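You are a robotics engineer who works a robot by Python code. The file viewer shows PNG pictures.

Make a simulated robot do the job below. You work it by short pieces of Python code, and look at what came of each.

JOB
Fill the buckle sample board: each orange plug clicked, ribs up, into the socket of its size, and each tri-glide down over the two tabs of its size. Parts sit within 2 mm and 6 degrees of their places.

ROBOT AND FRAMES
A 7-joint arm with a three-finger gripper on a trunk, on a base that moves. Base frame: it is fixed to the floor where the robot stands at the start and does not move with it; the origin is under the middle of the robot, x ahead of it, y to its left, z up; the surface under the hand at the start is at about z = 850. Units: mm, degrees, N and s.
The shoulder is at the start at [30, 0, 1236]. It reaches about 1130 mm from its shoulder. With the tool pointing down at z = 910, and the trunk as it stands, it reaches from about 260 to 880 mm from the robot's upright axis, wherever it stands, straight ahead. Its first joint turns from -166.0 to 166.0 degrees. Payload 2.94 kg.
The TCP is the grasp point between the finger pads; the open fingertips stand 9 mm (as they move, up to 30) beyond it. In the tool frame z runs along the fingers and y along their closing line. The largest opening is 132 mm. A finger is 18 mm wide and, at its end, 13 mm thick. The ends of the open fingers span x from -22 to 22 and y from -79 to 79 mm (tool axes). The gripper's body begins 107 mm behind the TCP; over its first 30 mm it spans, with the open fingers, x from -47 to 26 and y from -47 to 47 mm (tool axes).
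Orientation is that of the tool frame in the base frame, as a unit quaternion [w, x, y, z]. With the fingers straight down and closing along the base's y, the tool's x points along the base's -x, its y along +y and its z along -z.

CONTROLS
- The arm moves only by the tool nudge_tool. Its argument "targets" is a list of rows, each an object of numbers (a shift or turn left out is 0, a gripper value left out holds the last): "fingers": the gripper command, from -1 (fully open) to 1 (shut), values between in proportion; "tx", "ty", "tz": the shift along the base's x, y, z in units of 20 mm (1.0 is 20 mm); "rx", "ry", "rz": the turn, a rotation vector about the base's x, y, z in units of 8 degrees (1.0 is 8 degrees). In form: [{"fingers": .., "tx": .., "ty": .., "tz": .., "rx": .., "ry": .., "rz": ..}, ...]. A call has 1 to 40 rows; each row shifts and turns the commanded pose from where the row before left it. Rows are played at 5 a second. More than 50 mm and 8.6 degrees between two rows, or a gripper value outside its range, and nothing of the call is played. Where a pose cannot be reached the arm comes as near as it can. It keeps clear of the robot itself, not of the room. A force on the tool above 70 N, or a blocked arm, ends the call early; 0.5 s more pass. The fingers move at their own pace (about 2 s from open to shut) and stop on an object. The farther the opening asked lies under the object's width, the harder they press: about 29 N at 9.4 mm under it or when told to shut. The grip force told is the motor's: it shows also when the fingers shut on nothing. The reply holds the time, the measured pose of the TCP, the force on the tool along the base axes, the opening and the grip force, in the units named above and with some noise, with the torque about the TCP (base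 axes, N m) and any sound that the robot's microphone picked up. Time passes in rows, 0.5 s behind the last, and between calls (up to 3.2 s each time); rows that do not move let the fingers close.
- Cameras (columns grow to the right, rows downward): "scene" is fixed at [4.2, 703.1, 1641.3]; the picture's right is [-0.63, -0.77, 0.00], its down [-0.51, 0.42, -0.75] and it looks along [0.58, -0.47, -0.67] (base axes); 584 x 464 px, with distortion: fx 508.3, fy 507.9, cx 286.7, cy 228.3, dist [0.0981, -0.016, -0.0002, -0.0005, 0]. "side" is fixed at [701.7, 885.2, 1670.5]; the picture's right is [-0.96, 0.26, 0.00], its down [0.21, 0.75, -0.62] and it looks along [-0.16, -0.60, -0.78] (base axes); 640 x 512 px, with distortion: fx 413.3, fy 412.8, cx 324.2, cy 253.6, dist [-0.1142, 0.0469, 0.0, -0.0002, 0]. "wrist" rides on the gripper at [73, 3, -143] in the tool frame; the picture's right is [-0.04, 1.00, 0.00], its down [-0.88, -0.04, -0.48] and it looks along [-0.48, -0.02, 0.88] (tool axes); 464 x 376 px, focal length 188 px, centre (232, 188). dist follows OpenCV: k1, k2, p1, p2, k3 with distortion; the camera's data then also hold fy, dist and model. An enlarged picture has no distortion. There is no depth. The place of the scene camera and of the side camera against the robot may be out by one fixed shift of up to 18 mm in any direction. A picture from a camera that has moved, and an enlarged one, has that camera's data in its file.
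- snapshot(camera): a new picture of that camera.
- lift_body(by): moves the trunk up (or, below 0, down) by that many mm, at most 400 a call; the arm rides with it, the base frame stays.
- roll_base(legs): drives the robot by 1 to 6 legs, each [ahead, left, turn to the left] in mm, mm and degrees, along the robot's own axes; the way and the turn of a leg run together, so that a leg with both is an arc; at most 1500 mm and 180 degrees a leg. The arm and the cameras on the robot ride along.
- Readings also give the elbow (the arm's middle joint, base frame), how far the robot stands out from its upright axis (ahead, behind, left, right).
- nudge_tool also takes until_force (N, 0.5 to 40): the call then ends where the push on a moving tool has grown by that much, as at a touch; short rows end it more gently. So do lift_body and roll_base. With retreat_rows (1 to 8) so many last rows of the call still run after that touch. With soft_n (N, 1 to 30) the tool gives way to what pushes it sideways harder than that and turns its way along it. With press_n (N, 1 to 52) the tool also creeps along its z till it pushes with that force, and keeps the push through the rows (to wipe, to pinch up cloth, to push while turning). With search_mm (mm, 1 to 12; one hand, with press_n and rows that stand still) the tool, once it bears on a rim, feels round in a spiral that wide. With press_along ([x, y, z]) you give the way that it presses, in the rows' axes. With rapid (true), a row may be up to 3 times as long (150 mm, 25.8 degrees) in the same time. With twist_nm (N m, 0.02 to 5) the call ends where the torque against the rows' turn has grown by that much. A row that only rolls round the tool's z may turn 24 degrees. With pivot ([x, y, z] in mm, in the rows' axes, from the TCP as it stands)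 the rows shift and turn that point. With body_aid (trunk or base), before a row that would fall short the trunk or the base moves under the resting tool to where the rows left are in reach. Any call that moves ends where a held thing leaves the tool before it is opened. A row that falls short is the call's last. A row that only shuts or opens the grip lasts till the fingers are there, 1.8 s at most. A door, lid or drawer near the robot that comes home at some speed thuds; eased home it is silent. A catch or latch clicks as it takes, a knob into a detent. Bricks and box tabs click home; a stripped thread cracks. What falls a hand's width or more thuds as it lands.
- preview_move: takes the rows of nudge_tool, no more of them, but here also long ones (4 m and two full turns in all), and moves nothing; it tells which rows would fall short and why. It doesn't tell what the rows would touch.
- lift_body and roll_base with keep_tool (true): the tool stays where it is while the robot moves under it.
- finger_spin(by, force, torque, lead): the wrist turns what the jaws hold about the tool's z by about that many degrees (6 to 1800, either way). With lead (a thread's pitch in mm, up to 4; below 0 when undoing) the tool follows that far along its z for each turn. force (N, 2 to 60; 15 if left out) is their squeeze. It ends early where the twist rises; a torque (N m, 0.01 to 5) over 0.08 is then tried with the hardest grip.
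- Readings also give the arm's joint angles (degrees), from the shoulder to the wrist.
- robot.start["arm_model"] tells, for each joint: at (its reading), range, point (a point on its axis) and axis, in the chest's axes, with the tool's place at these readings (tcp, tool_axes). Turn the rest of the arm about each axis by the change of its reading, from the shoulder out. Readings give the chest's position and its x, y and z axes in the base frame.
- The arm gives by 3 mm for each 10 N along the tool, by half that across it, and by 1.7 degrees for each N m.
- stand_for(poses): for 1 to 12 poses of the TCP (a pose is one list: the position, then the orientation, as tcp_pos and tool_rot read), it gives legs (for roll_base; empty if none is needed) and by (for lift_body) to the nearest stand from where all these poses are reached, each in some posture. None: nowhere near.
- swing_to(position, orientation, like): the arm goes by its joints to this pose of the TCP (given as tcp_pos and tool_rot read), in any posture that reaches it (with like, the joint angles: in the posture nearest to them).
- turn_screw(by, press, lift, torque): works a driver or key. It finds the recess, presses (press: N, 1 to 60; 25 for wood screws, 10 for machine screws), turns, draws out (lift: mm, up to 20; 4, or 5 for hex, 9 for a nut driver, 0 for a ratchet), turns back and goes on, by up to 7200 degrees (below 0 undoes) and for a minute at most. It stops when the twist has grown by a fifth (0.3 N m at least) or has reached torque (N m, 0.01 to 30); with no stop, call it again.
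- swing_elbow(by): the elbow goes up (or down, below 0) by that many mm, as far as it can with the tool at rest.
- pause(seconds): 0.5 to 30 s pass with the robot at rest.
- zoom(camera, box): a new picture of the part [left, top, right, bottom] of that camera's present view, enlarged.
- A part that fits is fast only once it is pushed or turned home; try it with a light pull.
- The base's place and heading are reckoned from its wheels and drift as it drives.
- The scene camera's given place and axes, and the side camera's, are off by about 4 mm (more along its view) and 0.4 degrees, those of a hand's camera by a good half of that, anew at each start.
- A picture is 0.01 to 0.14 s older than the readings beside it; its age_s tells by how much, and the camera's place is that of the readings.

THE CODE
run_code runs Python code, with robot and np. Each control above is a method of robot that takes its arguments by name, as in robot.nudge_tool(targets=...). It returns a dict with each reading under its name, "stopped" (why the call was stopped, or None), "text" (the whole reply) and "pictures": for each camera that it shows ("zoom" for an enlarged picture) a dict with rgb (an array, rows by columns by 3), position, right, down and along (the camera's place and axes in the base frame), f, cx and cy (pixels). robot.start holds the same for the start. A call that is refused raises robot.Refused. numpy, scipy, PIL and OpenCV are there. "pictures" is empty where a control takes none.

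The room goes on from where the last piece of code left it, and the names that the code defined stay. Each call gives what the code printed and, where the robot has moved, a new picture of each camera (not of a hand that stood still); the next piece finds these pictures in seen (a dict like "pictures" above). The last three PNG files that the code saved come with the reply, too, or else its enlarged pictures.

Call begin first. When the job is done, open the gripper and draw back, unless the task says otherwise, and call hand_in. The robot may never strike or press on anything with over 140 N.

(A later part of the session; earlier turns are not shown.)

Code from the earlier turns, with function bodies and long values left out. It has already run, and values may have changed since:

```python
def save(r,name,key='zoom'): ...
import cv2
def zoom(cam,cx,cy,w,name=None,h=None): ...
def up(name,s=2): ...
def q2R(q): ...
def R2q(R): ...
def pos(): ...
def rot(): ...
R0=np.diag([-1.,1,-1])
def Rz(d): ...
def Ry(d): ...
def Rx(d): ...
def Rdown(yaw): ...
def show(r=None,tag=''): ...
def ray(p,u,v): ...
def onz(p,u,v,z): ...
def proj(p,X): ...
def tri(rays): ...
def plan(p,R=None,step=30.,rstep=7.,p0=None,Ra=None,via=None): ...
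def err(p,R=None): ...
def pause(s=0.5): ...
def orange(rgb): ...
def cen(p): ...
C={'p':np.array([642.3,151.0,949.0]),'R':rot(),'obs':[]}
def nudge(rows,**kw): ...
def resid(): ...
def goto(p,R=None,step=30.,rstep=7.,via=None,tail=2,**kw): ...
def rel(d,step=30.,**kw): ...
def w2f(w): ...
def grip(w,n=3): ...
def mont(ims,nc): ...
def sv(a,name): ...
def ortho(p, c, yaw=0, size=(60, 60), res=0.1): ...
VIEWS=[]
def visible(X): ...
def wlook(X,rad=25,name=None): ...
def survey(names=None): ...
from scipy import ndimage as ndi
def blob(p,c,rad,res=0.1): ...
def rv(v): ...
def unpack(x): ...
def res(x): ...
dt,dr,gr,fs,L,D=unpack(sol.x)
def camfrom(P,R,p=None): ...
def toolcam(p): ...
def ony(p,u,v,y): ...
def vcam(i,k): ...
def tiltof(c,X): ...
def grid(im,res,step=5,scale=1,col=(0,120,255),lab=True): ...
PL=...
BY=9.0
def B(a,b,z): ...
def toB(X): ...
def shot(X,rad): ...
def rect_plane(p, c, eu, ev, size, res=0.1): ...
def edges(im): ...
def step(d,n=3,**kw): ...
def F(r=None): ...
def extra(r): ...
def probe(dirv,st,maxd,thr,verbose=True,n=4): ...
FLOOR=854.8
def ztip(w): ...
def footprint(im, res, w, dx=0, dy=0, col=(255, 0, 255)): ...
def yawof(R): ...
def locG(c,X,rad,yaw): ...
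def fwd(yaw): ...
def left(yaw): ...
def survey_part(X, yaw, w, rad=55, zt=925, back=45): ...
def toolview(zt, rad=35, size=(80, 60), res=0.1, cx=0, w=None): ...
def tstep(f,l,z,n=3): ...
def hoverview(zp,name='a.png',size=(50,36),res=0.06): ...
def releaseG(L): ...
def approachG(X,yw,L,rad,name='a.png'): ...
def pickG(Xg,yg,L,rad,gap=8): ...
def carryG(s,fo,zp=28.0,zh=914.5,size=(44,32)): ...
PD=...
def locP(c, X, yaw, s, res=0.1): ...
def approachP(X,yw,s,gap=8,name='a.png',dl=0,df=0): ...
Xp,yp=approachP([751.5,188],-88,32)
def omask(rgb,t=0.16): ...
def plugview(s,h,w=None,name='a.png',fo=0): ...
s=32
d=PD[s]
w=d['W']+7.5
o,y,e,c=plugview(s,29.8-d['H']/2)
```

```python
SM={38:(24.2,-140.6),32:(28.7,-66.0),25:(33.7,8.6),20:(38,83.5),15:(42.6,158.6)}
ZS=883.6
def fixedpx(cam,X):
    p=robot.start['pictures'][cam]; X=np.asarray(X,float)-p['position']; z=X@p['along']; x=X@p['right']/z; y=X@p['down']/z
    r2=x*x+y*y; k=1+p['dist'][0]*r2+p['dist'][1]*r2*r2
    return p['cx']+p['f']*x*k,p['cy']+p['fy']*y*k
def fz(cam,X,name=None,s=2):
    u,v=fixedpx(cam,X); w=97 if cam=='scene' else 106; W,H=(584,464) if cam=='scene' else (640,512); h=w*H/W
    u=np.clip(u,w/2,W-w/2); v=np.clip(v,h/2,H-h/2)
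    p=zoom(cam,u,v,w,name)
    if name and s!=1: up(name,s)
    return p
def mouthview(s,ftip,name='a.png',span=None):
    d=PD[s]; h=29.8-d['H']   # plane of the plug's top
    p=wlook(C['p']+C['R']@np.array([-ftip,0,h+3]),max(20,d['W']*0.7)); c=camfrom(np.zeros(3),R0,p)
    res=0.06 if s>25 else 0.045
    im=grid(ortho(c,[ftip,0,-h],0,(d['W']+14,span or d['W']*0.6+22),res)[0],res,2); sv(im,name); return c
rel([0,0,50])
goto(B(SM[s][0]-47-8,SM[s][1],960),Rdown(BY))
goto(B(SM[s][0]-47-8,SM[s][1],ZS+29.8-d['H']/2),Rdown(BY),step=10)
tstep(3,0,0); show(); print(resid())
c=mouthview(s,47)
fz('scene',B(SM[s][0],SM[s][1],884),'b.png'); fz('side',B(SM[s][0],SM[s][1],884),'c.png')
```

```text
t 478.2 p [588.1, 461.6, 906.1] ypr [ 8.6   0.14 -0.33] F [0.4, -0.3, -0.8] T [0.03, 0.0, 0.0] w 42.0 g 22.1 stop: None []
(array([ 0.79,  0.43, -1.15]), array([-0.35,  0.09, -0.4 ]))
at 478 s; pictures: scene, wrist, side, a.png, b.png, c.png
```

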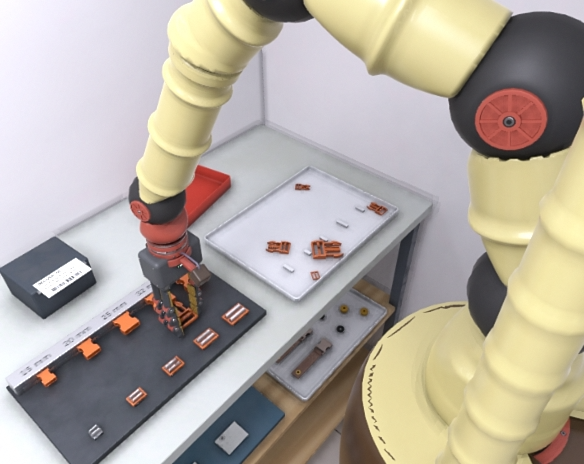

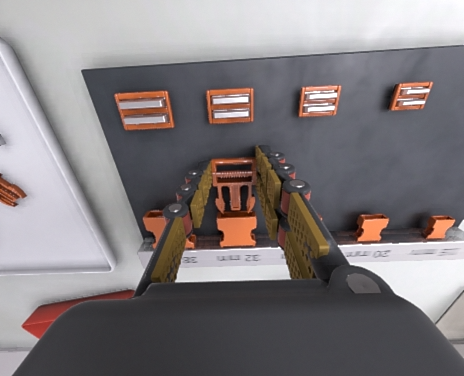

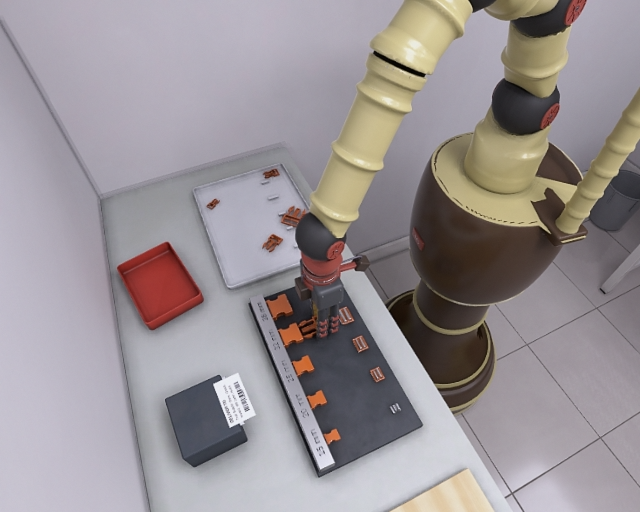

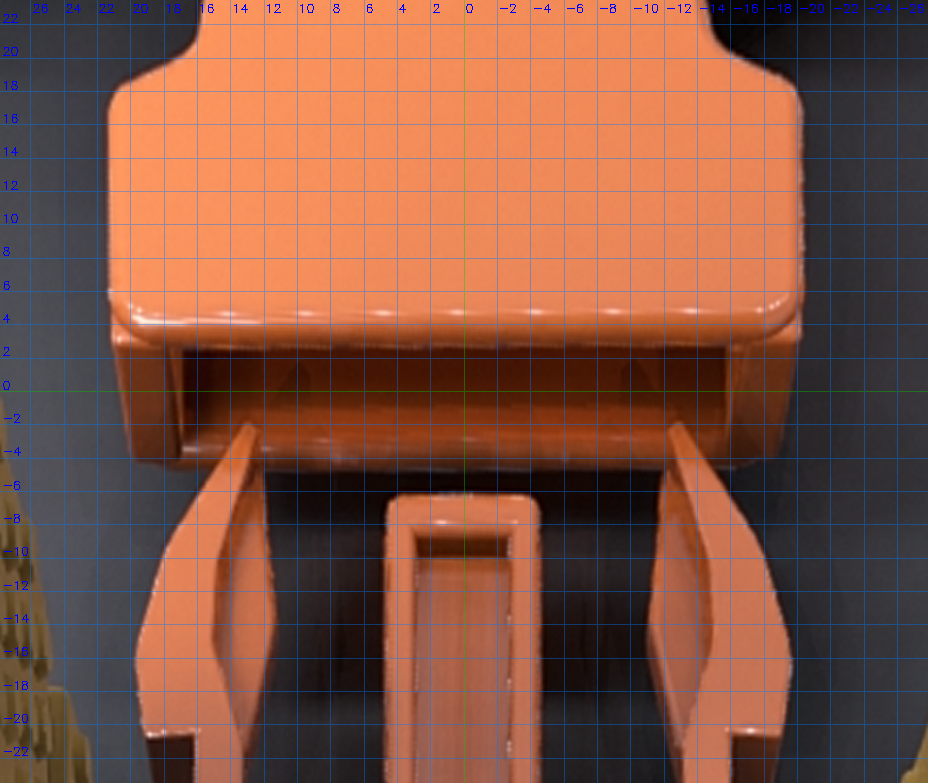

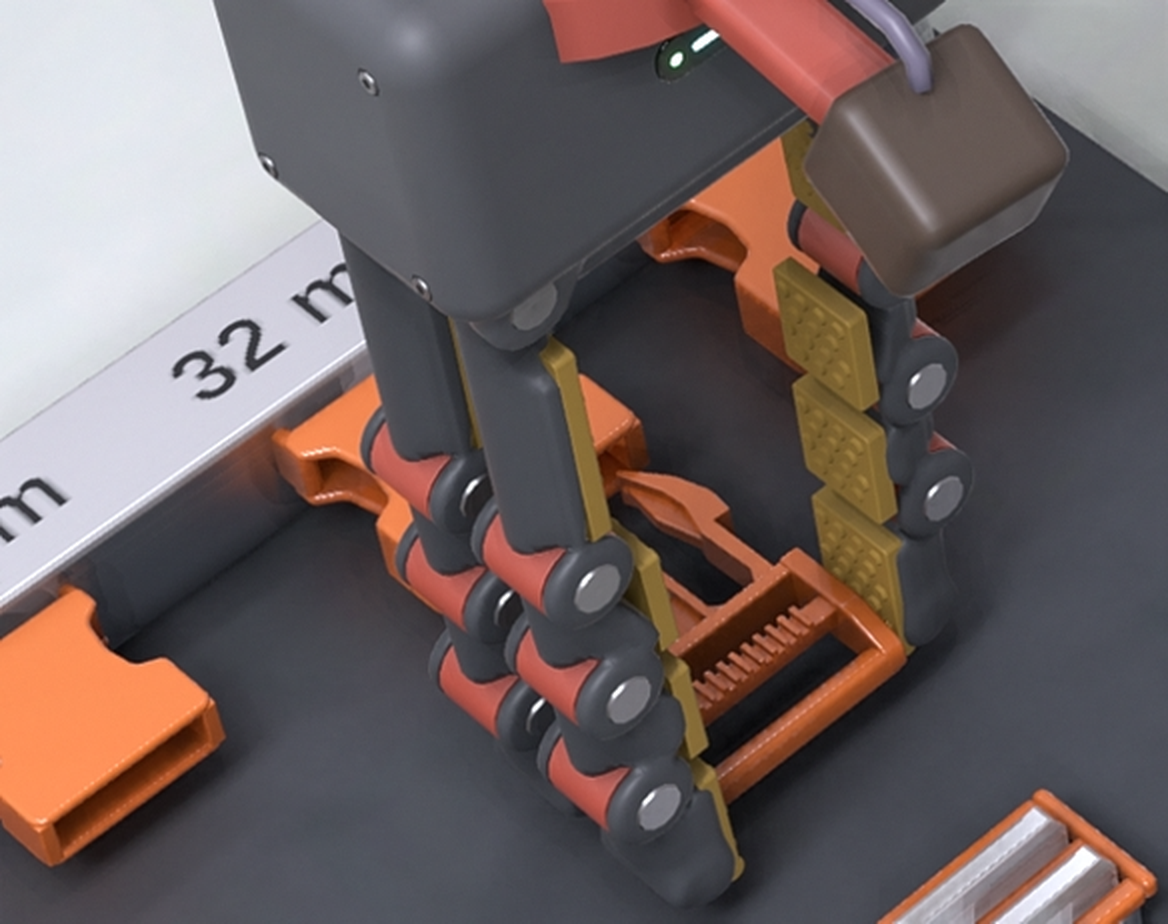

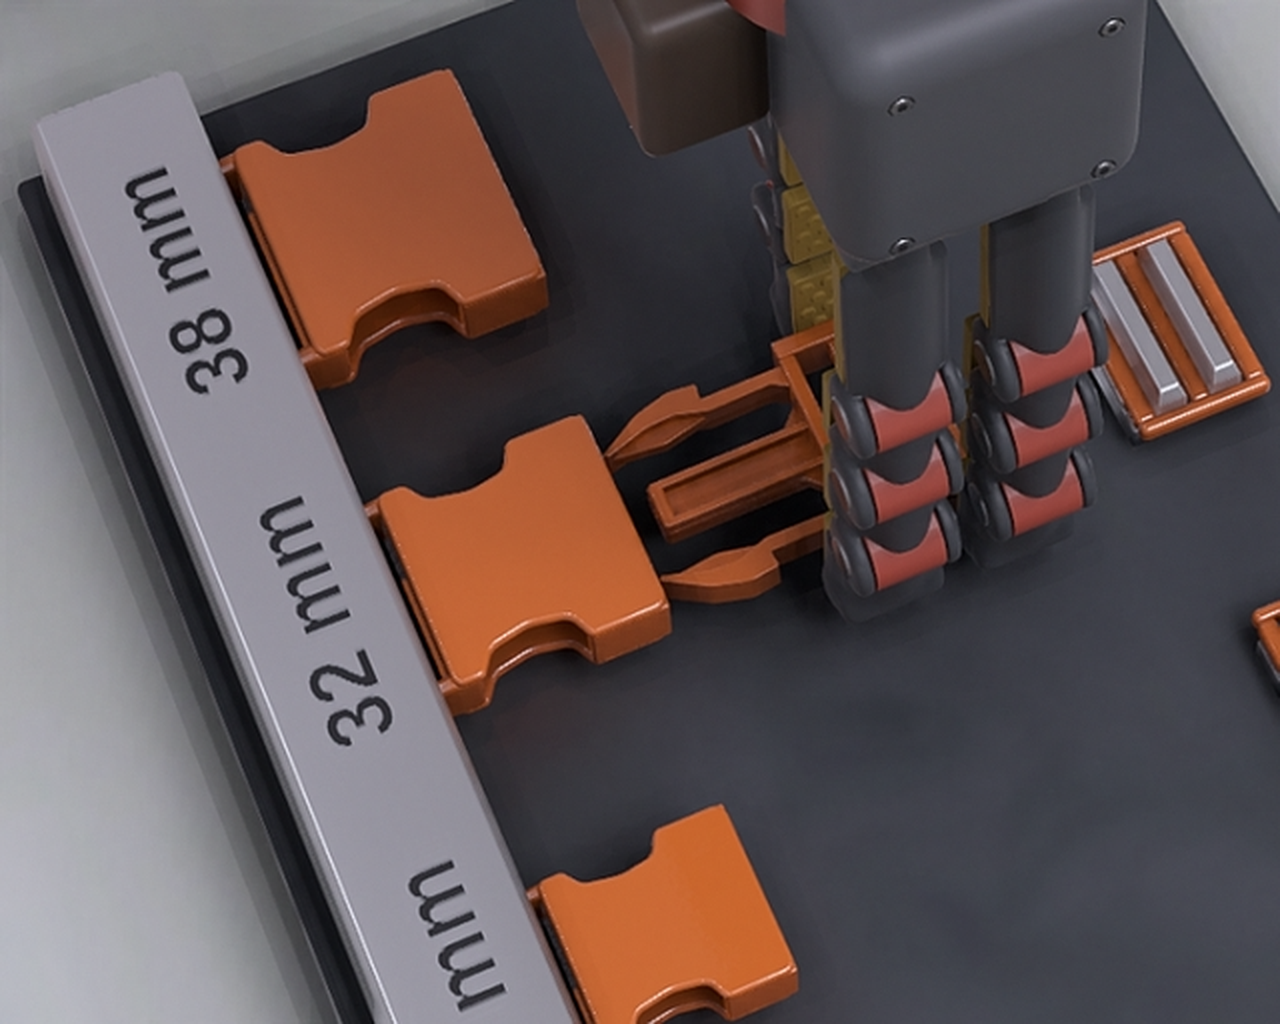

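```python
def extents(im,res,half):
    a=im.astype(np.float32); g=(a[...,0]-a[...,2])/(a[...,0]+a[...,2]+20)
    m=(g>0.16)&((a[...,0]-a[...,1])>0.42*(a[...,0]-a[...,2])); H,W=m.shape
    l=-(np.arange(W)-(W-1)/2)*res; f=-(np.arange(H)-(H-1)/2)*res; out=[]
    m=m&(np.abs(l)<half)[None]
    m=ndi.binary_opening(m,iterations=2)
    for i in range(H):
        k=np.where(m[i])[0]
        out.append((f[i],l[k[0]],l[k[-1]]) if len(k) else (f[i],np.nan,np.nan))
    return np.array(out)
SOFF={'side':np.zeros(3),'scene':np.zeros(3)}
def sideview(s,name='b.png',cam='side'):
    d=PD[s]; X=B(SM[s][0],SM[s][1],ZS)+SOFF[cam]
    p=fz(cam,X); res=0.08 if s>25 else 0.06
    im,_=ortho(p,X,BY,(d['W']+24,d['Lp']*2.2),res)
    sv(grid(im,res,2),name); dv=X-p['position']
    print('parallax per mm up: fwd %.2f left %.2f'%(dv@fwd(BY)/-dv[2],dv@left(BY)/-dv[2]))
    return extents(im,res,d['W']/2+11)
E=sideview(s)
for r_ in E[::25]: print(np.round(r_,1),round((r_[1]+r_[2])/2,2),round(r_[1]-r_[2],2))
```

```text
parallax per mm up: fwd -0.16 left -0.51
[ 38.4  23.  -22.2] 0.44 45.2
[ 36.4  20.8 -20.3] 0.24 41.12
[ 34.4  19.9 -18.2] 0.84 38.16
[ 32.4  19.5 -17.8] 0.88 37.28
[ 30.4  19.2 -17.4] 0.92 36.56
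[ 28.4  19.1 -17. ] 1.04 36.16
[ 26.4  19.5 -17. ] 1.24 36.56
[ 24.4  20.  -17.4] 1.28 37.44
[ 22.4  21.  -17.8] 1.56 38.8
[ 20.4  24.  -19.3] 2.36 43.28
[ 18.4  25.3 -22.6] 1.32 47.92
[ 16.4  25.3 -23.3] 1.0 48.56
[ 14.4  25.3 -23.4] 0.96 48.64
[ 12.4  25.3 -23.3] 1.0 48.56
[ 10.4  25.2 -23.3] 0.96 48.48
[  8.4  25.2 -23.2] 1.0 48.4
[  6.4  24.9 -23.3] 0.8 48.16
[  4.4  23.2 -22.9] 0.16 46.08
[  2.4  18.8 -14. ] 2.4 32.8
[  0.4  20.1 -15.3] 2.4 35.36
[ -1.6  21.3 -16.5] 2.4 37.76
[ -3.6  22.5 -17.7] 2.4 40.16
[ -5.6  23.2 -18.7] 2.24 41.92
[ -7.6  23.8 -19.3] 2.24 43.04
[ -9.6  24.2 -19.8] 2.2 44.08
[-11.6  24.4 -20.4] 2.0 44.8
[-13.6  24.2 -20.5] 1.84 44.64
[-15.6  23.9 -20.2] 1.84 44.16
[-17.6  20.7 -19.8] 0.44 40.56
[-19.6  20.6 -16.8] 1.88 37.36
[-21.6  20.5 -16.9] 1.8 37.36
[-23.6  20.5 -16.9] 1.8 37.36
[-25.6  21.  -17. ] 2.0 37.92
[-27.6  17.8 -17. ] 0.4 34.88
[-29.6  15.8 -17.1] -0.68 32.88
[-31.6  31.8 -17.2] 7.32 49.04
[-33.6  31.8 -21.3] 5.28 53.12
[-35.6  31.8 -22.2] 4.8 54.08
[-37.6  31.8 -22.2] 4.8 54.08
at 478 s; pictures: b.png
```

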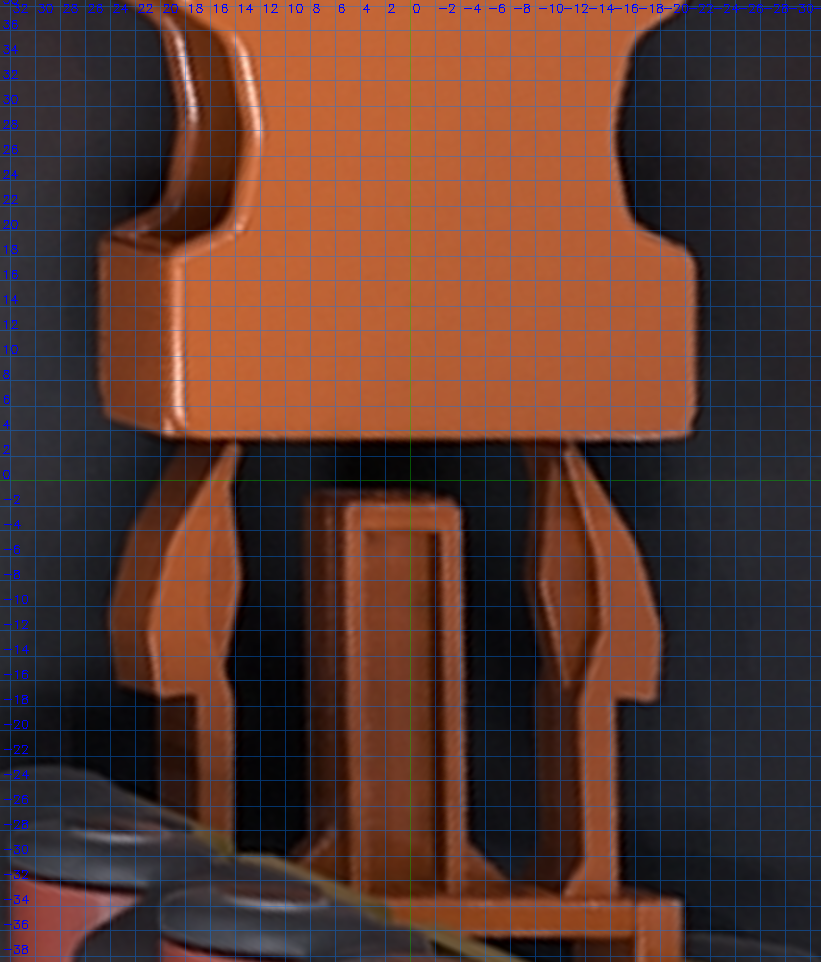

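```python
def wristrel(s,ftip,hs=None,name='a.png'):
    # lateral centre and width of the socket (ahead of the tips) and of the barbs, on the plug's top plane
    d=PD[s]; c=mouthview(s,ftip,name); res=0.05; h=29.8-d['H']
    im,_=ortho(c,[ftip,0,-h],0,(d['W']+14,d['Lp']*1.6),res)
    return extents(im,res,d['W']/2+2.5),c
def tab(E,f0,f1,n=8):
    for f in np.linspace(f0,f1,n):
        r_=E[np.argmin(np.abs(E[:,0]-f))]; print('   f %.1f  centre %.2f  width %.2f'%(r_[0],(r_[1]+r_[2])/2,r_[1]-r_[2]))
tstep(-1,0.4,2.8); show()
Ew,c=wristrel(s,47); tab(Ew,18,-18,13)
E=sideview(s); tab(E,16,-26,15)
```

```text
t 479.1 p [586.3, 460.7, 908.4] ypr [ 8.6   0.14 -0.33] F [0.5, -0.7, 0.3] T [-0.01, 0.03, -0.01] w 42.0 g 22.0 stop: None []
   f 18.0  centre 0.07  width 39.20
   f 15.0  centre 0.35  width 41.45
   f 12.0  centre 0.33  width 41.40
   f 9.0  centre 0.30  width 41.45
   f 6.0  centre 0.28  width 41.50
   f 3.0  centre 0.23  width 41.20
   f 0.0  centre 0.32  width 40.10
   f -3.0  centre 0.38  width 39.00
   f -6.0  centre -0.03  width 32.20
   f -9.0  centre -0.03  width 35.70
   f -12.0  centre 0.05  width 37.45
   f -15.0  centre 0.00  width 39.25
   f -18.0  centre 0.03  width 39.10
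parallax per mm up: fwd -0.16 left -0.51
   f 16.0  centre 1.00  width 48.56
   f 13.0  centre 0.96  width 48.48
   f 10.0  centre 0.96  width 48.32
   f 7.0  centre 0.88  width 48.16
   f 4.0  centre -0.40  width 44.80
   f 1.0  centre 1.60  width 33.28
   f -2.0  centre 1.64  width 36.88
   f -5.0  centre 1.60  width 40.48
   f -8.0  centre 1.44  width 42.72
   f -11.0  centre 1.36  width 44.32
   f -14.0  centre 1.08  width 44.88
   f -17.0  centre 1.04  width 44.16
   f -20.0  centre 1.08  width 37.52
   f -23.0  centre 0.96  width 37.60
   f -26.0  centre 0.96  width 37.44
at 479 s; pictures: scene, wrist, side, a.png, b.png
```

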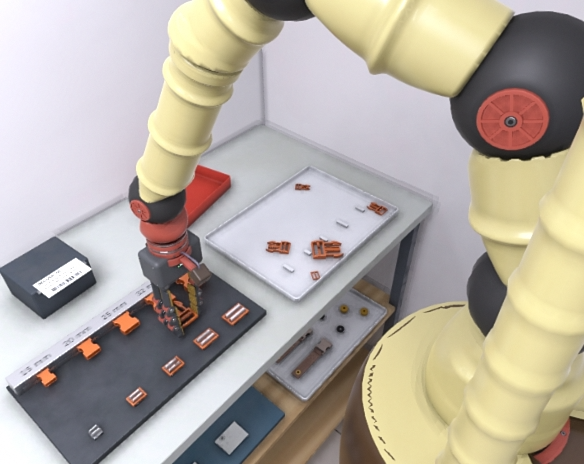

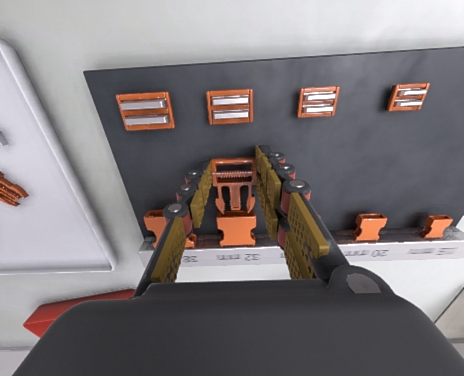

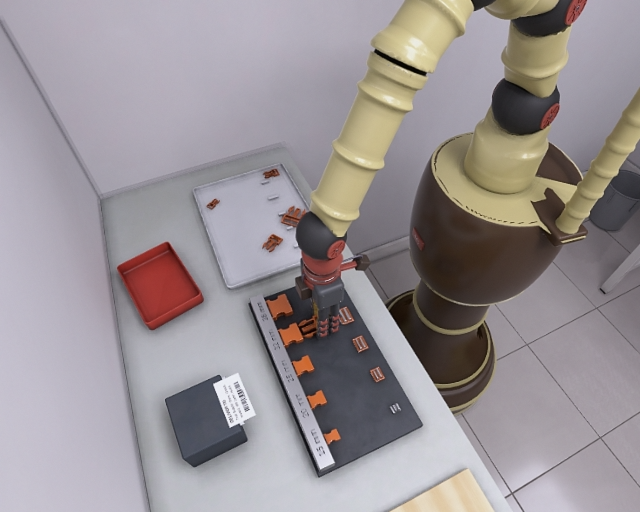

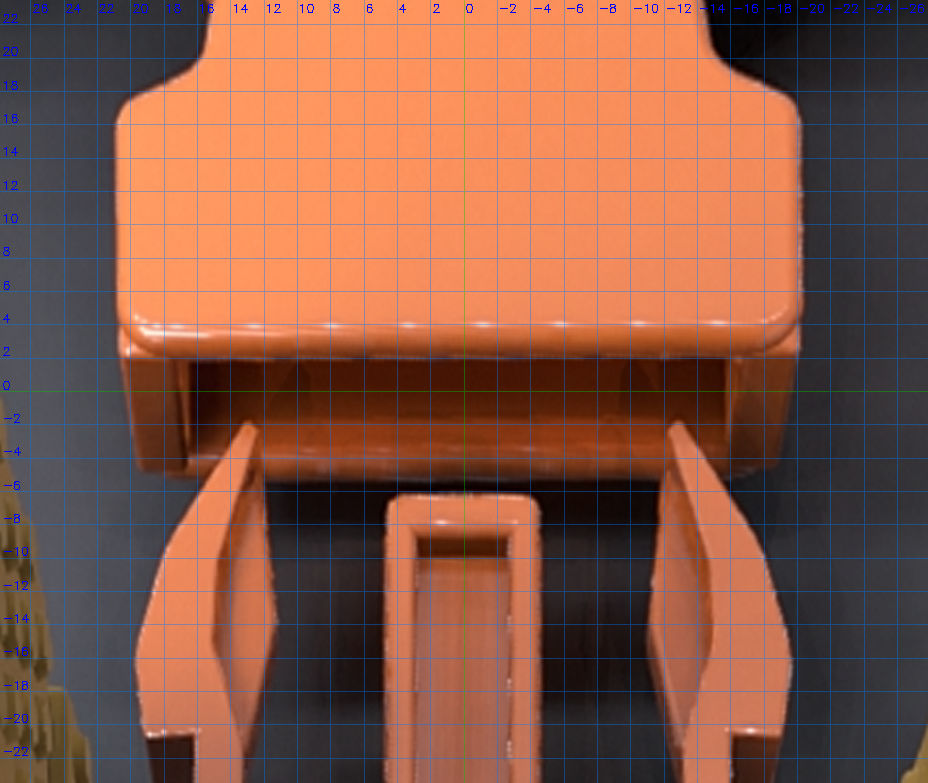

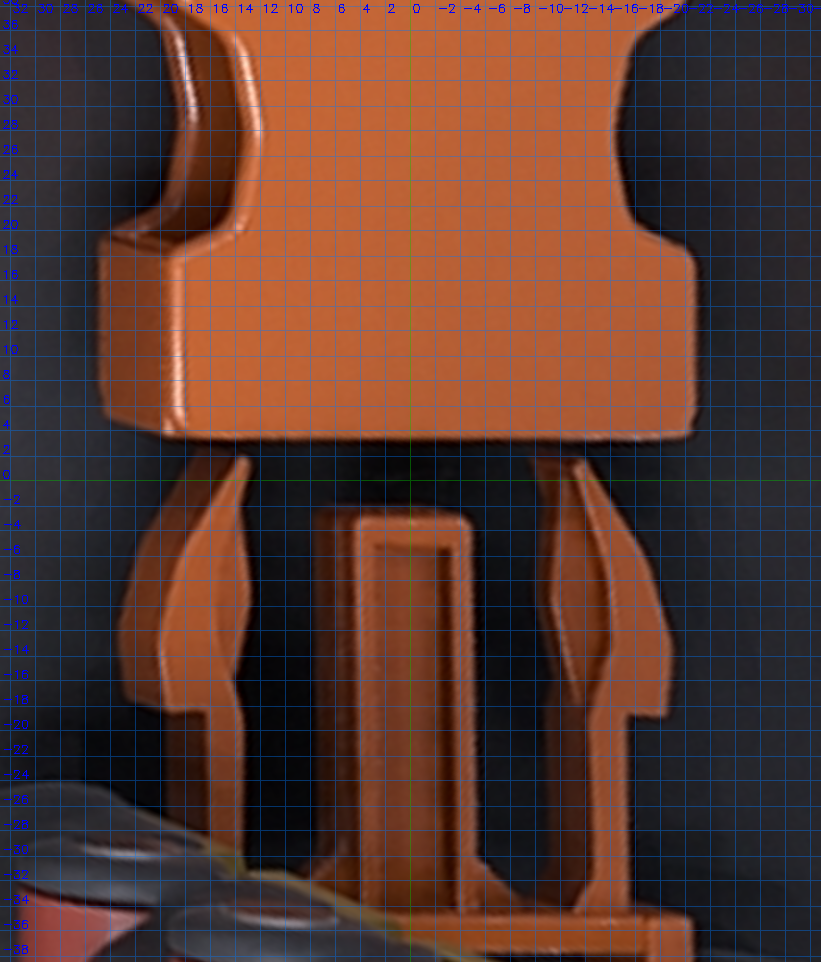

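```python
def stripe_angle(im,res):
    g=cv2.GaussianBlur(im.astype(np.float32).sum(2),(0,0),1.0); g=cv2.Sobel(g,cv2.CV_32F,1,0); H,W=g.shape; best=[]
    for a in np.arange(-6,6.01,0.1):
        M=np.float32([[1,np.tan(np.radians(a)),-np.tan(np.radians(a))*(H-1)/2],[0,1,0]])
        t=cv2.warpAffine(g,M,(W,H),flags=cv2.INTER_LINEAR|cv2.WARP_INVERSE_MAP)
        best.append(((t.mean(0)[20:-20]**2).sum(),a))
    return max(best)[1]
for k,(c0,y0,_) in PL.items():
    ss=int(k[1:]); dd=PD[ss]; A=[]
    sh=np.array(c0+[858.])+fwd(y0)*((dd['L']-dd['Lp'])/2)
    for i,V in enumerate(VIEWS):
        if k not in V or i not in D: continue
        c=vcam(i,k); X=sh+fwd(y0)*dd['Lp']*0.5
        im,_=ortho(c,X,y0,(dd['W']*0.42+4,dd['Lp']*0.42),0.1)
        if ((im[...,2]==255)&(im[...,0]==0)).any(): continue
        dv=X-c['position']; A.append((dv@left(y0)/-dv[2],stripe_angle(im,0.1)))
    A=np.array(A); print(k,np.round(A.T,2),'slope (deg of pitch)',np.round(np.polyfit(A[:,0],A[:,1],1),2))
```

```text
P38 [[-0.14 -0.83 -0.72 -0.41 -0.57  0.25 -0.41 -0.49 -0.09]
 [-0.    2.1   2.2   0.8   1.1  -0.8   0.9   0.9  -0.  ]] slope (deg of pitch) [-2.84 -0.27]
P32 [[-0.13  0.23  0.37  0.03  0.43  0.57  0.64  0.31 -0.26  0.12  0.11  0.03]
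 [-0.   -0.   -1.   -0.   -1.1  -1.4  -1.8  -0.9  -0.   -0.   -0.   -0.  ]] slope (deg of pitch) [-2.21 -0.06]
P25 [[ 0.59  0.08  0.13  0.47 -0.21  0.52 -0.05  0.03  0.54]
 [-1.1  -0.   -0.   -1.1  -0.   -1.2  -0.   -0.   -1.3 ]] slope (deg of pitch) [-1.95 -0.07]
P20 [[-0.45 -0.69 -0.3  -0.22 -0.34 -0.7  -0.3 ]
 [ 1.2   1.7   1.   -0.    1.1   1.4   1.1 ]] slope (deg of pitch) [-2.13  0.16]
P15 [[ 0.51  0.33  0.6   0.53  0.61  0.34  0.08]
 [-1.3  -1.2  -1.4  -1.5  -1.7  -0.   -0.  ]] slope (deg of pitch) [-3.19  0.35]
at 479 s; pictures: none, as the robot has not moved
```

```python
def Rins(pitch=2.7,yaw=None): return Rz(BY+0.3 if yaw is None else yaw)@Ry(-pitch)@R0
goto(C['p']-fwd(BY)*2.0+left(BY)*0.1,Rins()); pause(0.6); show()
def mouthview(s,ftip,name='a.png',span=None):
    # level frame at the TCP: up = board forward
    d=PD[s]; h=29.8-d['H']
    p=wlook(C['p']+fwd(BY)*ftip-[0,0,h+3],max(20,d['W']*0.7)); c=camfrom(np.zeros(3),Rz(-BY)@C['R'],p)
    res=0.06 if s>25 else 0.045
    im=grid(ortho(c,[ftip,0,-h],0,(d['W']+14,span or d['W']*0.6+22),res)[0],res,2); sv(im,name); return c
Ew,c=wristrel(s,47); tab(Ew,15,-18,12)
E=sideview(s); tab(E,16,-29,16)
```

```text
t 481.2 p [585.4, 461.8, 908.8] ypr [ 8.84 -2.38 -0.41] F [-0.4, 0.5, -0.3] T [-0.01, 0.02, 0.0] w 42.0 g 22.6 stop: None []
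   f 15.0  centre 0.77  width 41.20
   f 12.0  centre 0.70  width 41.25
   f 9.0  centre 0.65  width 41.25
   f 6.0  centre 0.65  width 41.15
   f 3.0  centre 0.70  width 40.55
   f 0.0  centre 0.65  width 39.65
   f -3.0  centre 0.75  width 38.55
   f -6.0  centre 0.10  width 35.35
   f -9.0  centre 0.18  width 37.50
   f -12.0  centre 0.18  width 39.10
   f -15.0  centre 0.25  width 39.55
   f -18.0  centre 0.07  width 39.10
parallax per mm up: fwd -0.16 left -0.51
   f 16.0  centre 1.00  width 48.56
   f 13.0  centre 0.96  width 48.48
   f 10.0  centre 0.96  width 48.32
   f 7.0  centre 0.88  width 48.16
   f 4.0  centre -0.44  width 44.72
   f 1.0  centre 1.04  width 29.92
   f -2.0  centre 0.08  width 35.52
   f -5.0  centre 0.16  width 39.20
   f -8.0  centre 0.00  width 42.08
   f -11.0  centre -0.04  width 43.76
   f -14.0  centre -0.16  width 45.12
   f -17.0  centre -0.28  width 44.72
   f -20.0  centre -1.20  width 41.92
   f -23.0  centre -0.20  width 37.84
   f -26.0  centre -0.16  width 37.60
   f -29.0  centre -0.16  width 37.92
at 481 s; pictures: scene, wrist, side, a.png, b.png
```

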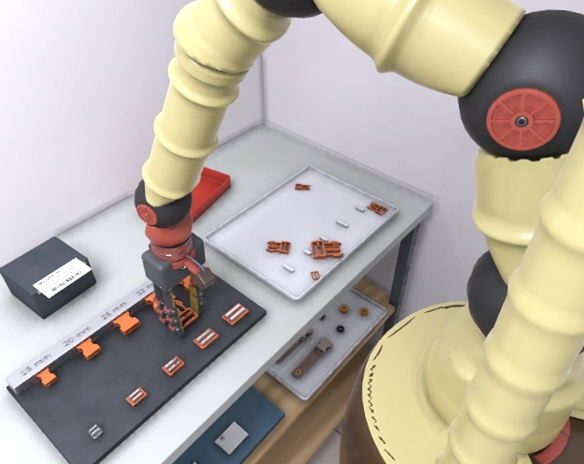

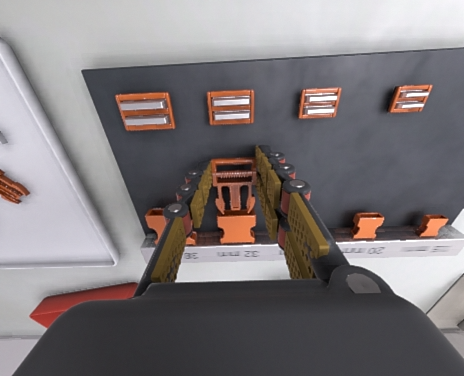

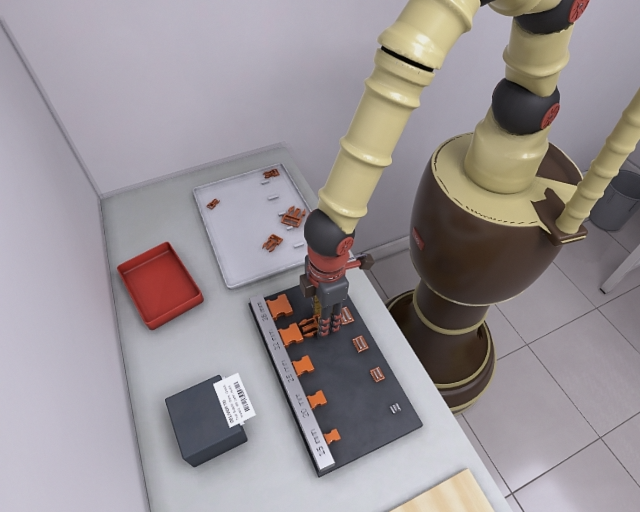

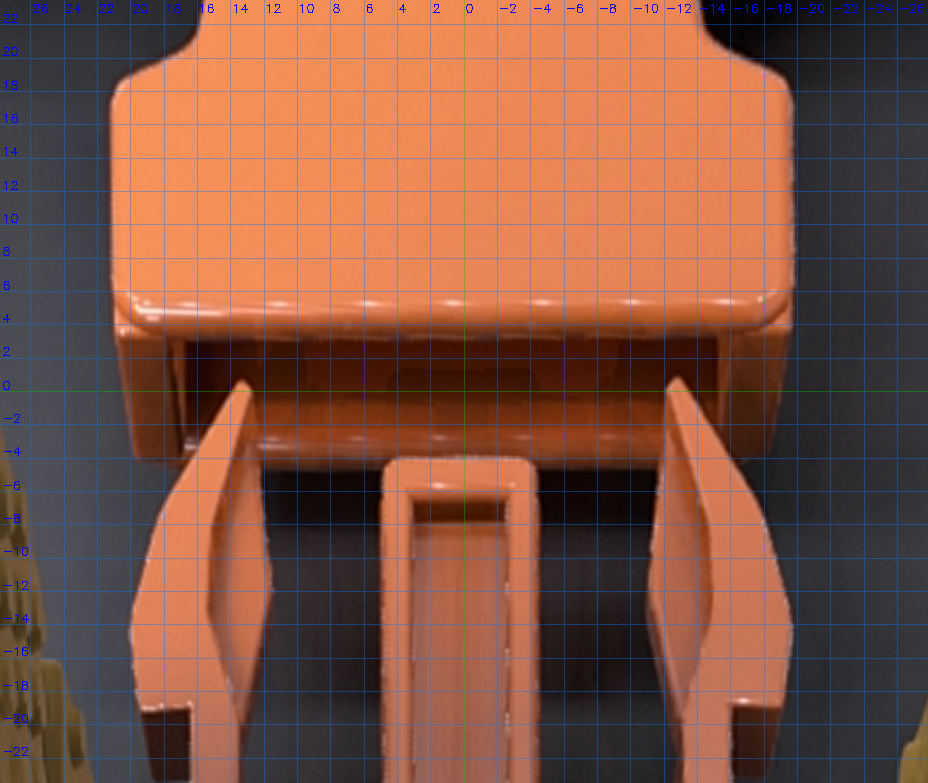

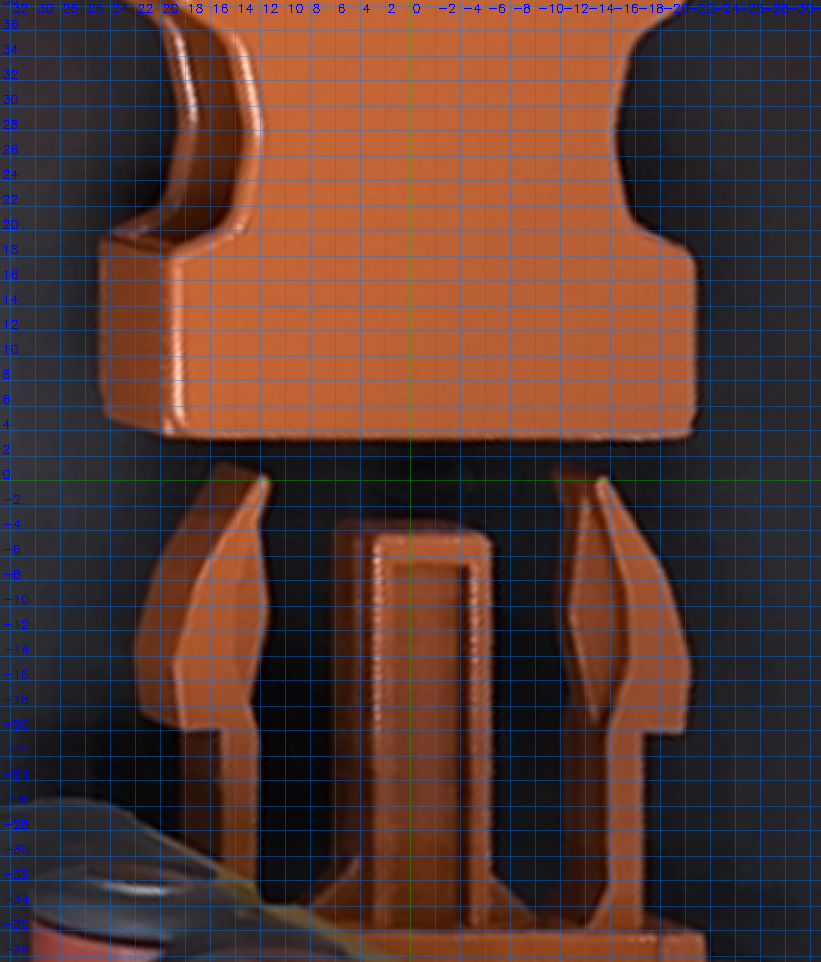

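```python
def Fb(r=None): return F(r)@Rz(BY)
def feed(dist,st=1.5,thr=8,adm=True,F0=np.zeros(3),n=3):
    done=0; f=np.zeros(3)
    while done<dist-1e-6:
        ds=min(st,dist-done)
        dl=np.clip(0.08*f[1],-0.4,0.4) if adm and abs(f[1])>0.8 else 0
        dz=np.clip(0.15*f[2],-0.4,0.4) if adm and abs(f[2])>0.8 else 0
        r=step(fwd(BY)*ds+left(BY)*dl+[0,0,dz],n); done+=ds; f=Fb(r)-F0
        print('  cmd',toB(C['p']),'read',toB(pos()),'F',f,'T',np.array(r['torque'])@Rz(BY),'w',r['width'],extra(r))
        if r['stopped'] or -f[0]>thr: return False
    return True
tstep(0,0.4,-1.2)
feed(10.5,1.5,4)
c=mouthview(s,42); E=sideview(s)
```

```text
cmd [-24.8  -65.1  908.85] read [-24.06 -64.33 907.4 ] F [-0.01  0.2  -0.44] T [ 0.   -0.04  0.01] w 42.0 []
  cmd [-23.3  -65.1  908.85] read [-21.49 -65.34 906.3 ] F [0.4  0.12 0.16] T [-0.   -0.03  0.  ] w 42.0 []
  cmd [-21.8  -65.1  908.85] read [-21.69 -66.63 907.6 ] F [-0.09  0.   -0.13] T [-0.01  0.04  0.01] w 42.0 []
  cmd [-20.3  -65.1  908.85] read [-19.79 -66.12 908.8 ] F [-0.25  0.24 -0.12] T [0.03 0.01 0.  ] w 42.0 []
  cmd [-18.8  -65.1  908.85] read [-18.84 -65.26 907.1 ] F [-0.05 -0.03 -0.19] T [ 0.02 -0.04 -0.01] w 42.0 []
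  cmd [-17.3  -65.1  908.85] read [-17.68 -66.86 907.9 ] F [-0.29  0.74 -0.02] T [ 0.02 -0.    0.04] w 42.0 []
  cmd [-15.8  -65.1  908.85] read [-15.16 -65.03 907.5 ] F [-0.93  1.24 -0.11] T [0.02 0.07 0.06] w 42.0 []
parallax per mm up: fwd -0.16 left -0.51
at 488 s; pictures: scene, wrist, side, a.png, b.png
```

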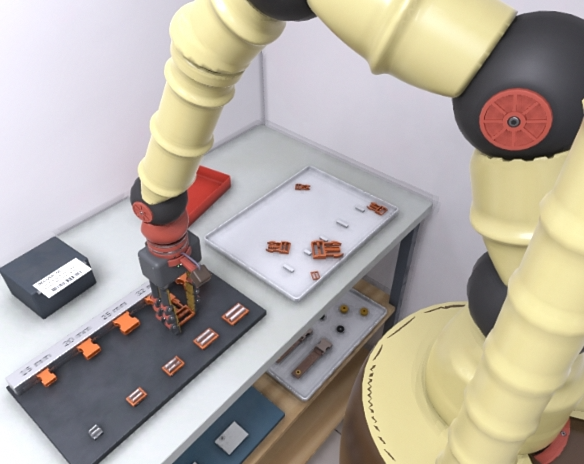

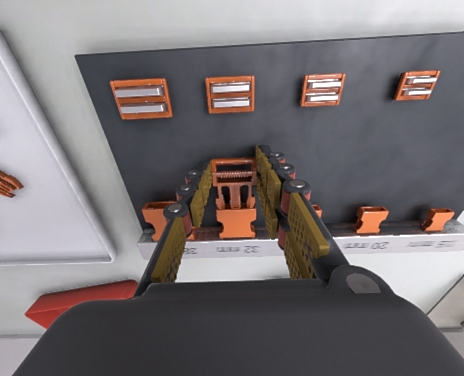

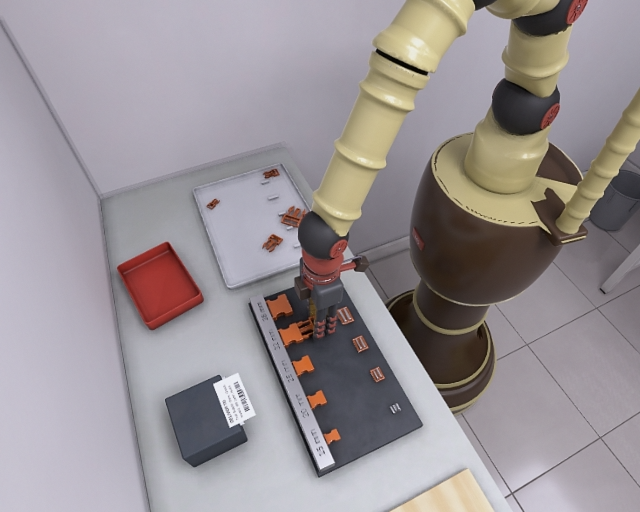

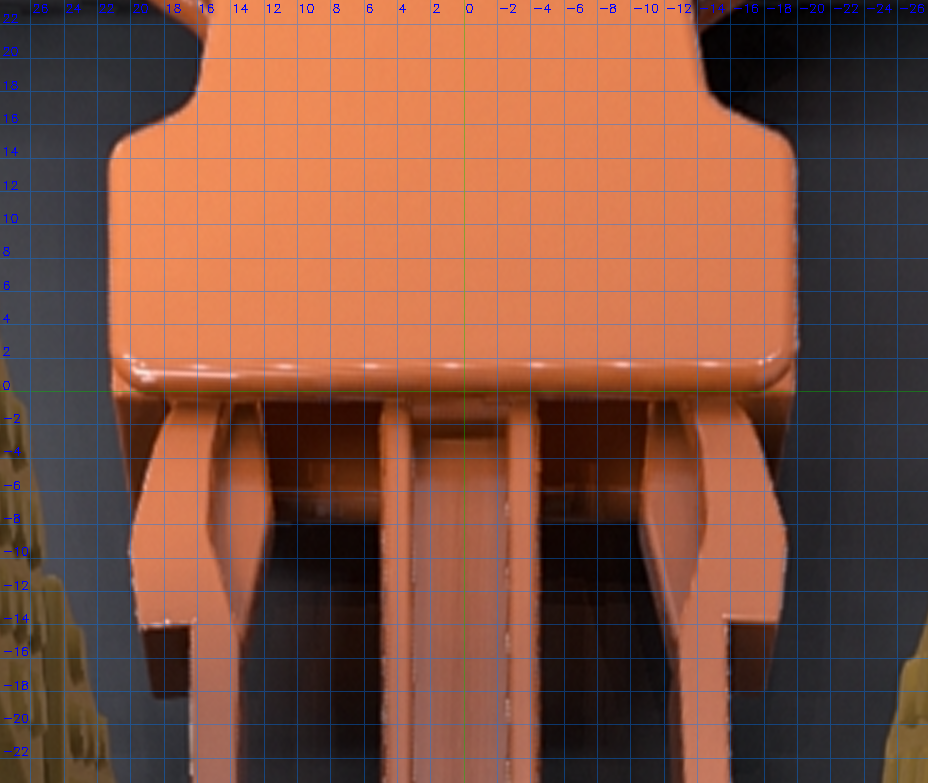

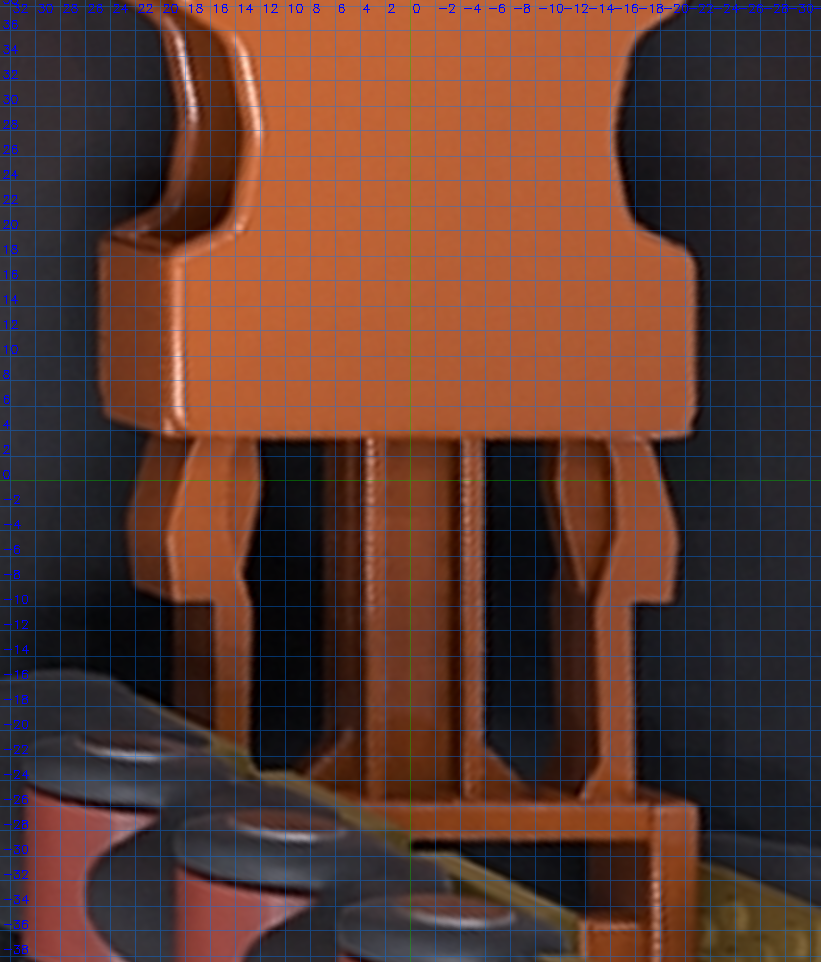

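```python
feed(16.5,1.5,15)
c=mouthview(s,28); E=sideview(s)
```

```text
cmd [-14.3  -65.1  908.85] read [-13.56 -65.79 907.1 ] F [-2.25  0.9   0.12] T [-0.01  0.03 -0.02] w 42.0 []
  cmd [-12.8  -65.03 908.85] read [-12.7  -66.13 907.7 ] F [-2.36  0.54 -0.56] T [0.01 0.08 0.05] w 42.0 []
  cmd [-11.3  -65.03 908.85] read [-12.17 -65.3  907.4 ] F [-3.32  0.51 -0.44] T [-0.    0.1  -0.02] w 42.0 []
  cmd [ -9.8  -65.03 908.85] read [-10.21 -65.1  908.1 ] F [-4.    0.3   0.08] T [-0.03  0.11  0.01] w 42.0 []
  cmd [ -8.3  -65.03 908.85] read [ -9.15 -66.08 906.8 ] F [-5.17  0.8   0.62] T [0.03 0.1  0.06] w 42.0 []
  cmd [ -6.8  -65.03 908.85] read [ -7.61 -65.92 906.7 ] F [-6.56  0.95  0.29] T [0.05 0.11 0.05] w 42.0 []
  cmd [ -5.3  -64.95 908.85] read [ -7.97 -65.66 906.8 ] F [-8.35  0.2   0.82] T [-0.04  0.14 -0.02] w 42.0 []
  cmd [ -3.8  -64.95 908.97] read [ -3.6  -65.54 907.8 ] F [-4.02  0.45 -0.18] T [-0.02  0.08  0.03] w 42.0 []
  cmd [ -2.3  -64.95 908.97] read [ -2.67 -66.1  907.4 ] F [-4.47  0.9  -0.34] T [0.04 0.12 0.03] w 42.0 []
  cmd [ -0.8  -64.88 908.97] read [ -2.11 -65.07 907.2 ] F [-4.74  1.26  0.18] T [0.   0.09 0.04] w 42.0 []
  cmd [  0.7  -64.78 908.97] read [ -0.68 -66.31 907.4 ] F [-4.05  1.94 -0.2 ] T [0.03 0.1  0.02] w 42.0 []
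parallax per mm up: fwd -0.16 left -0.51
at 498 s; pictures: scene, wrist, side, a.png, b.png
```

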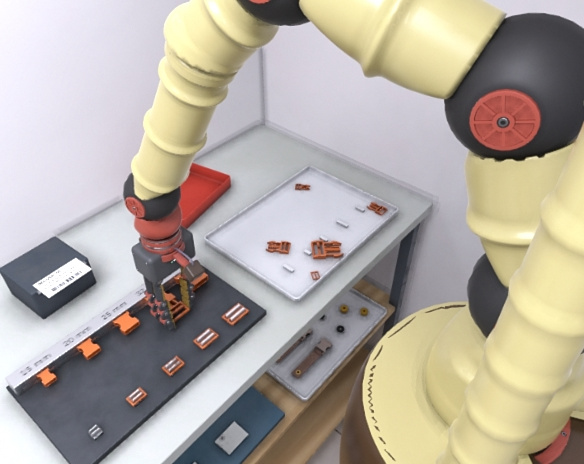

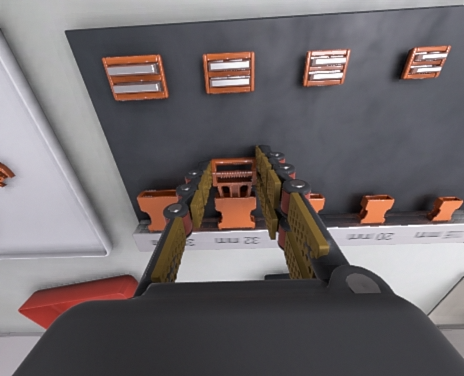

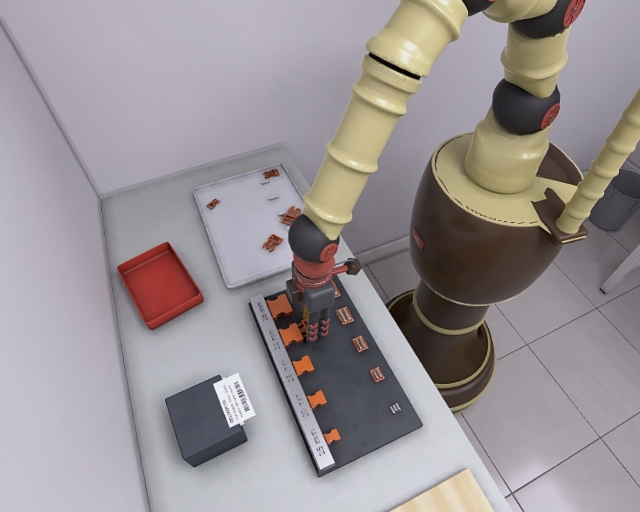

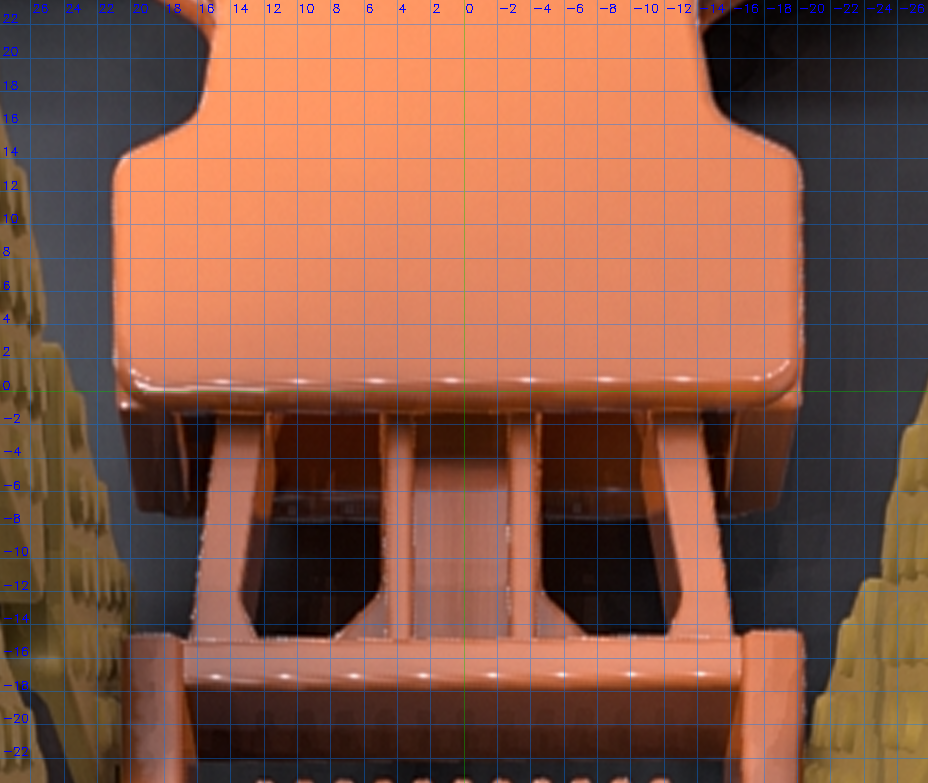

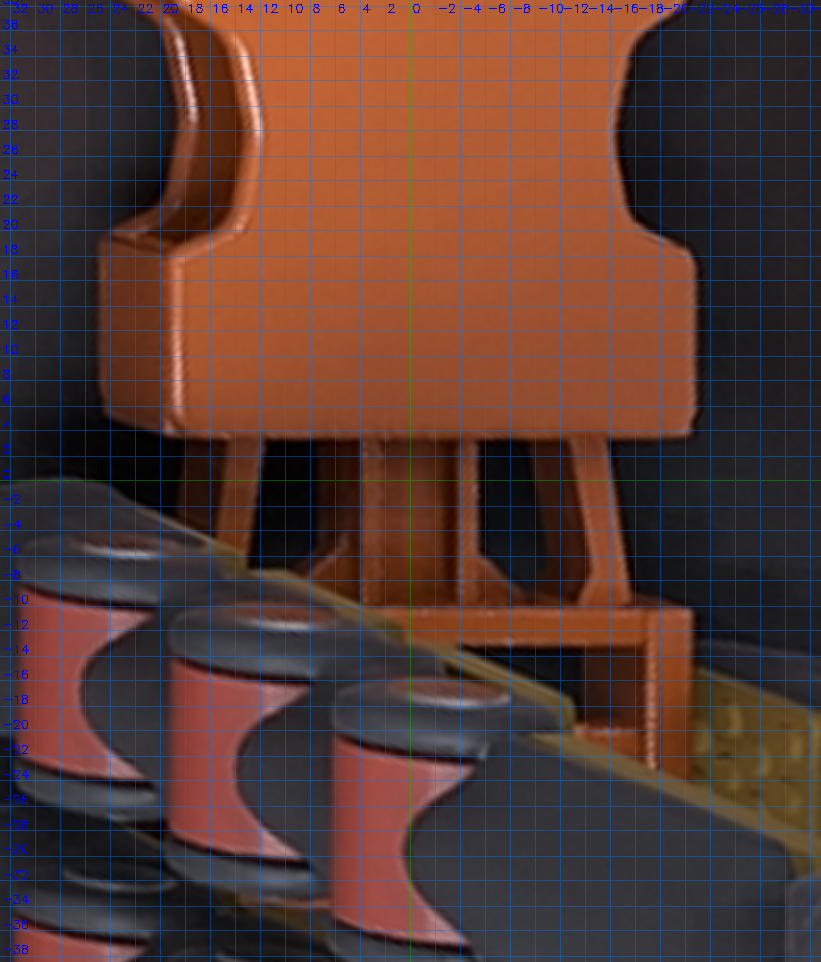

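```python
feed(1.5,1.5,12)
tstep(-1.0,0.3,0); print(Fb())
grip(d['W']+7,4); show()
tstep(-5.5,0,0,n=0); tstep(-5.5,0,0)
c=mouthview(s,28,span=60); E=sideview(s)
```

```text
cmd [  2.2  -64.78 908.97] read [  2.62 -65.92 907.4 ] F [-4.56  1.35  0.3 ] T [0.04 0.1  0.06] w 42.0 []
[-1.66  0.29 -0.92]
 t 501.9 p [612.3, 465.1, 906.3] ypr [ 9.07 -2.27 -0.41] F [-0.5, 0.6, 0.0] T [0.0, -0.02, -0.02] w 48.7 g 0.0 stop: None []
parallax per mm up: fwd -0.16 left -0.51
at 503 s; pictures: scene, wrist, side, a.png, b.png
```

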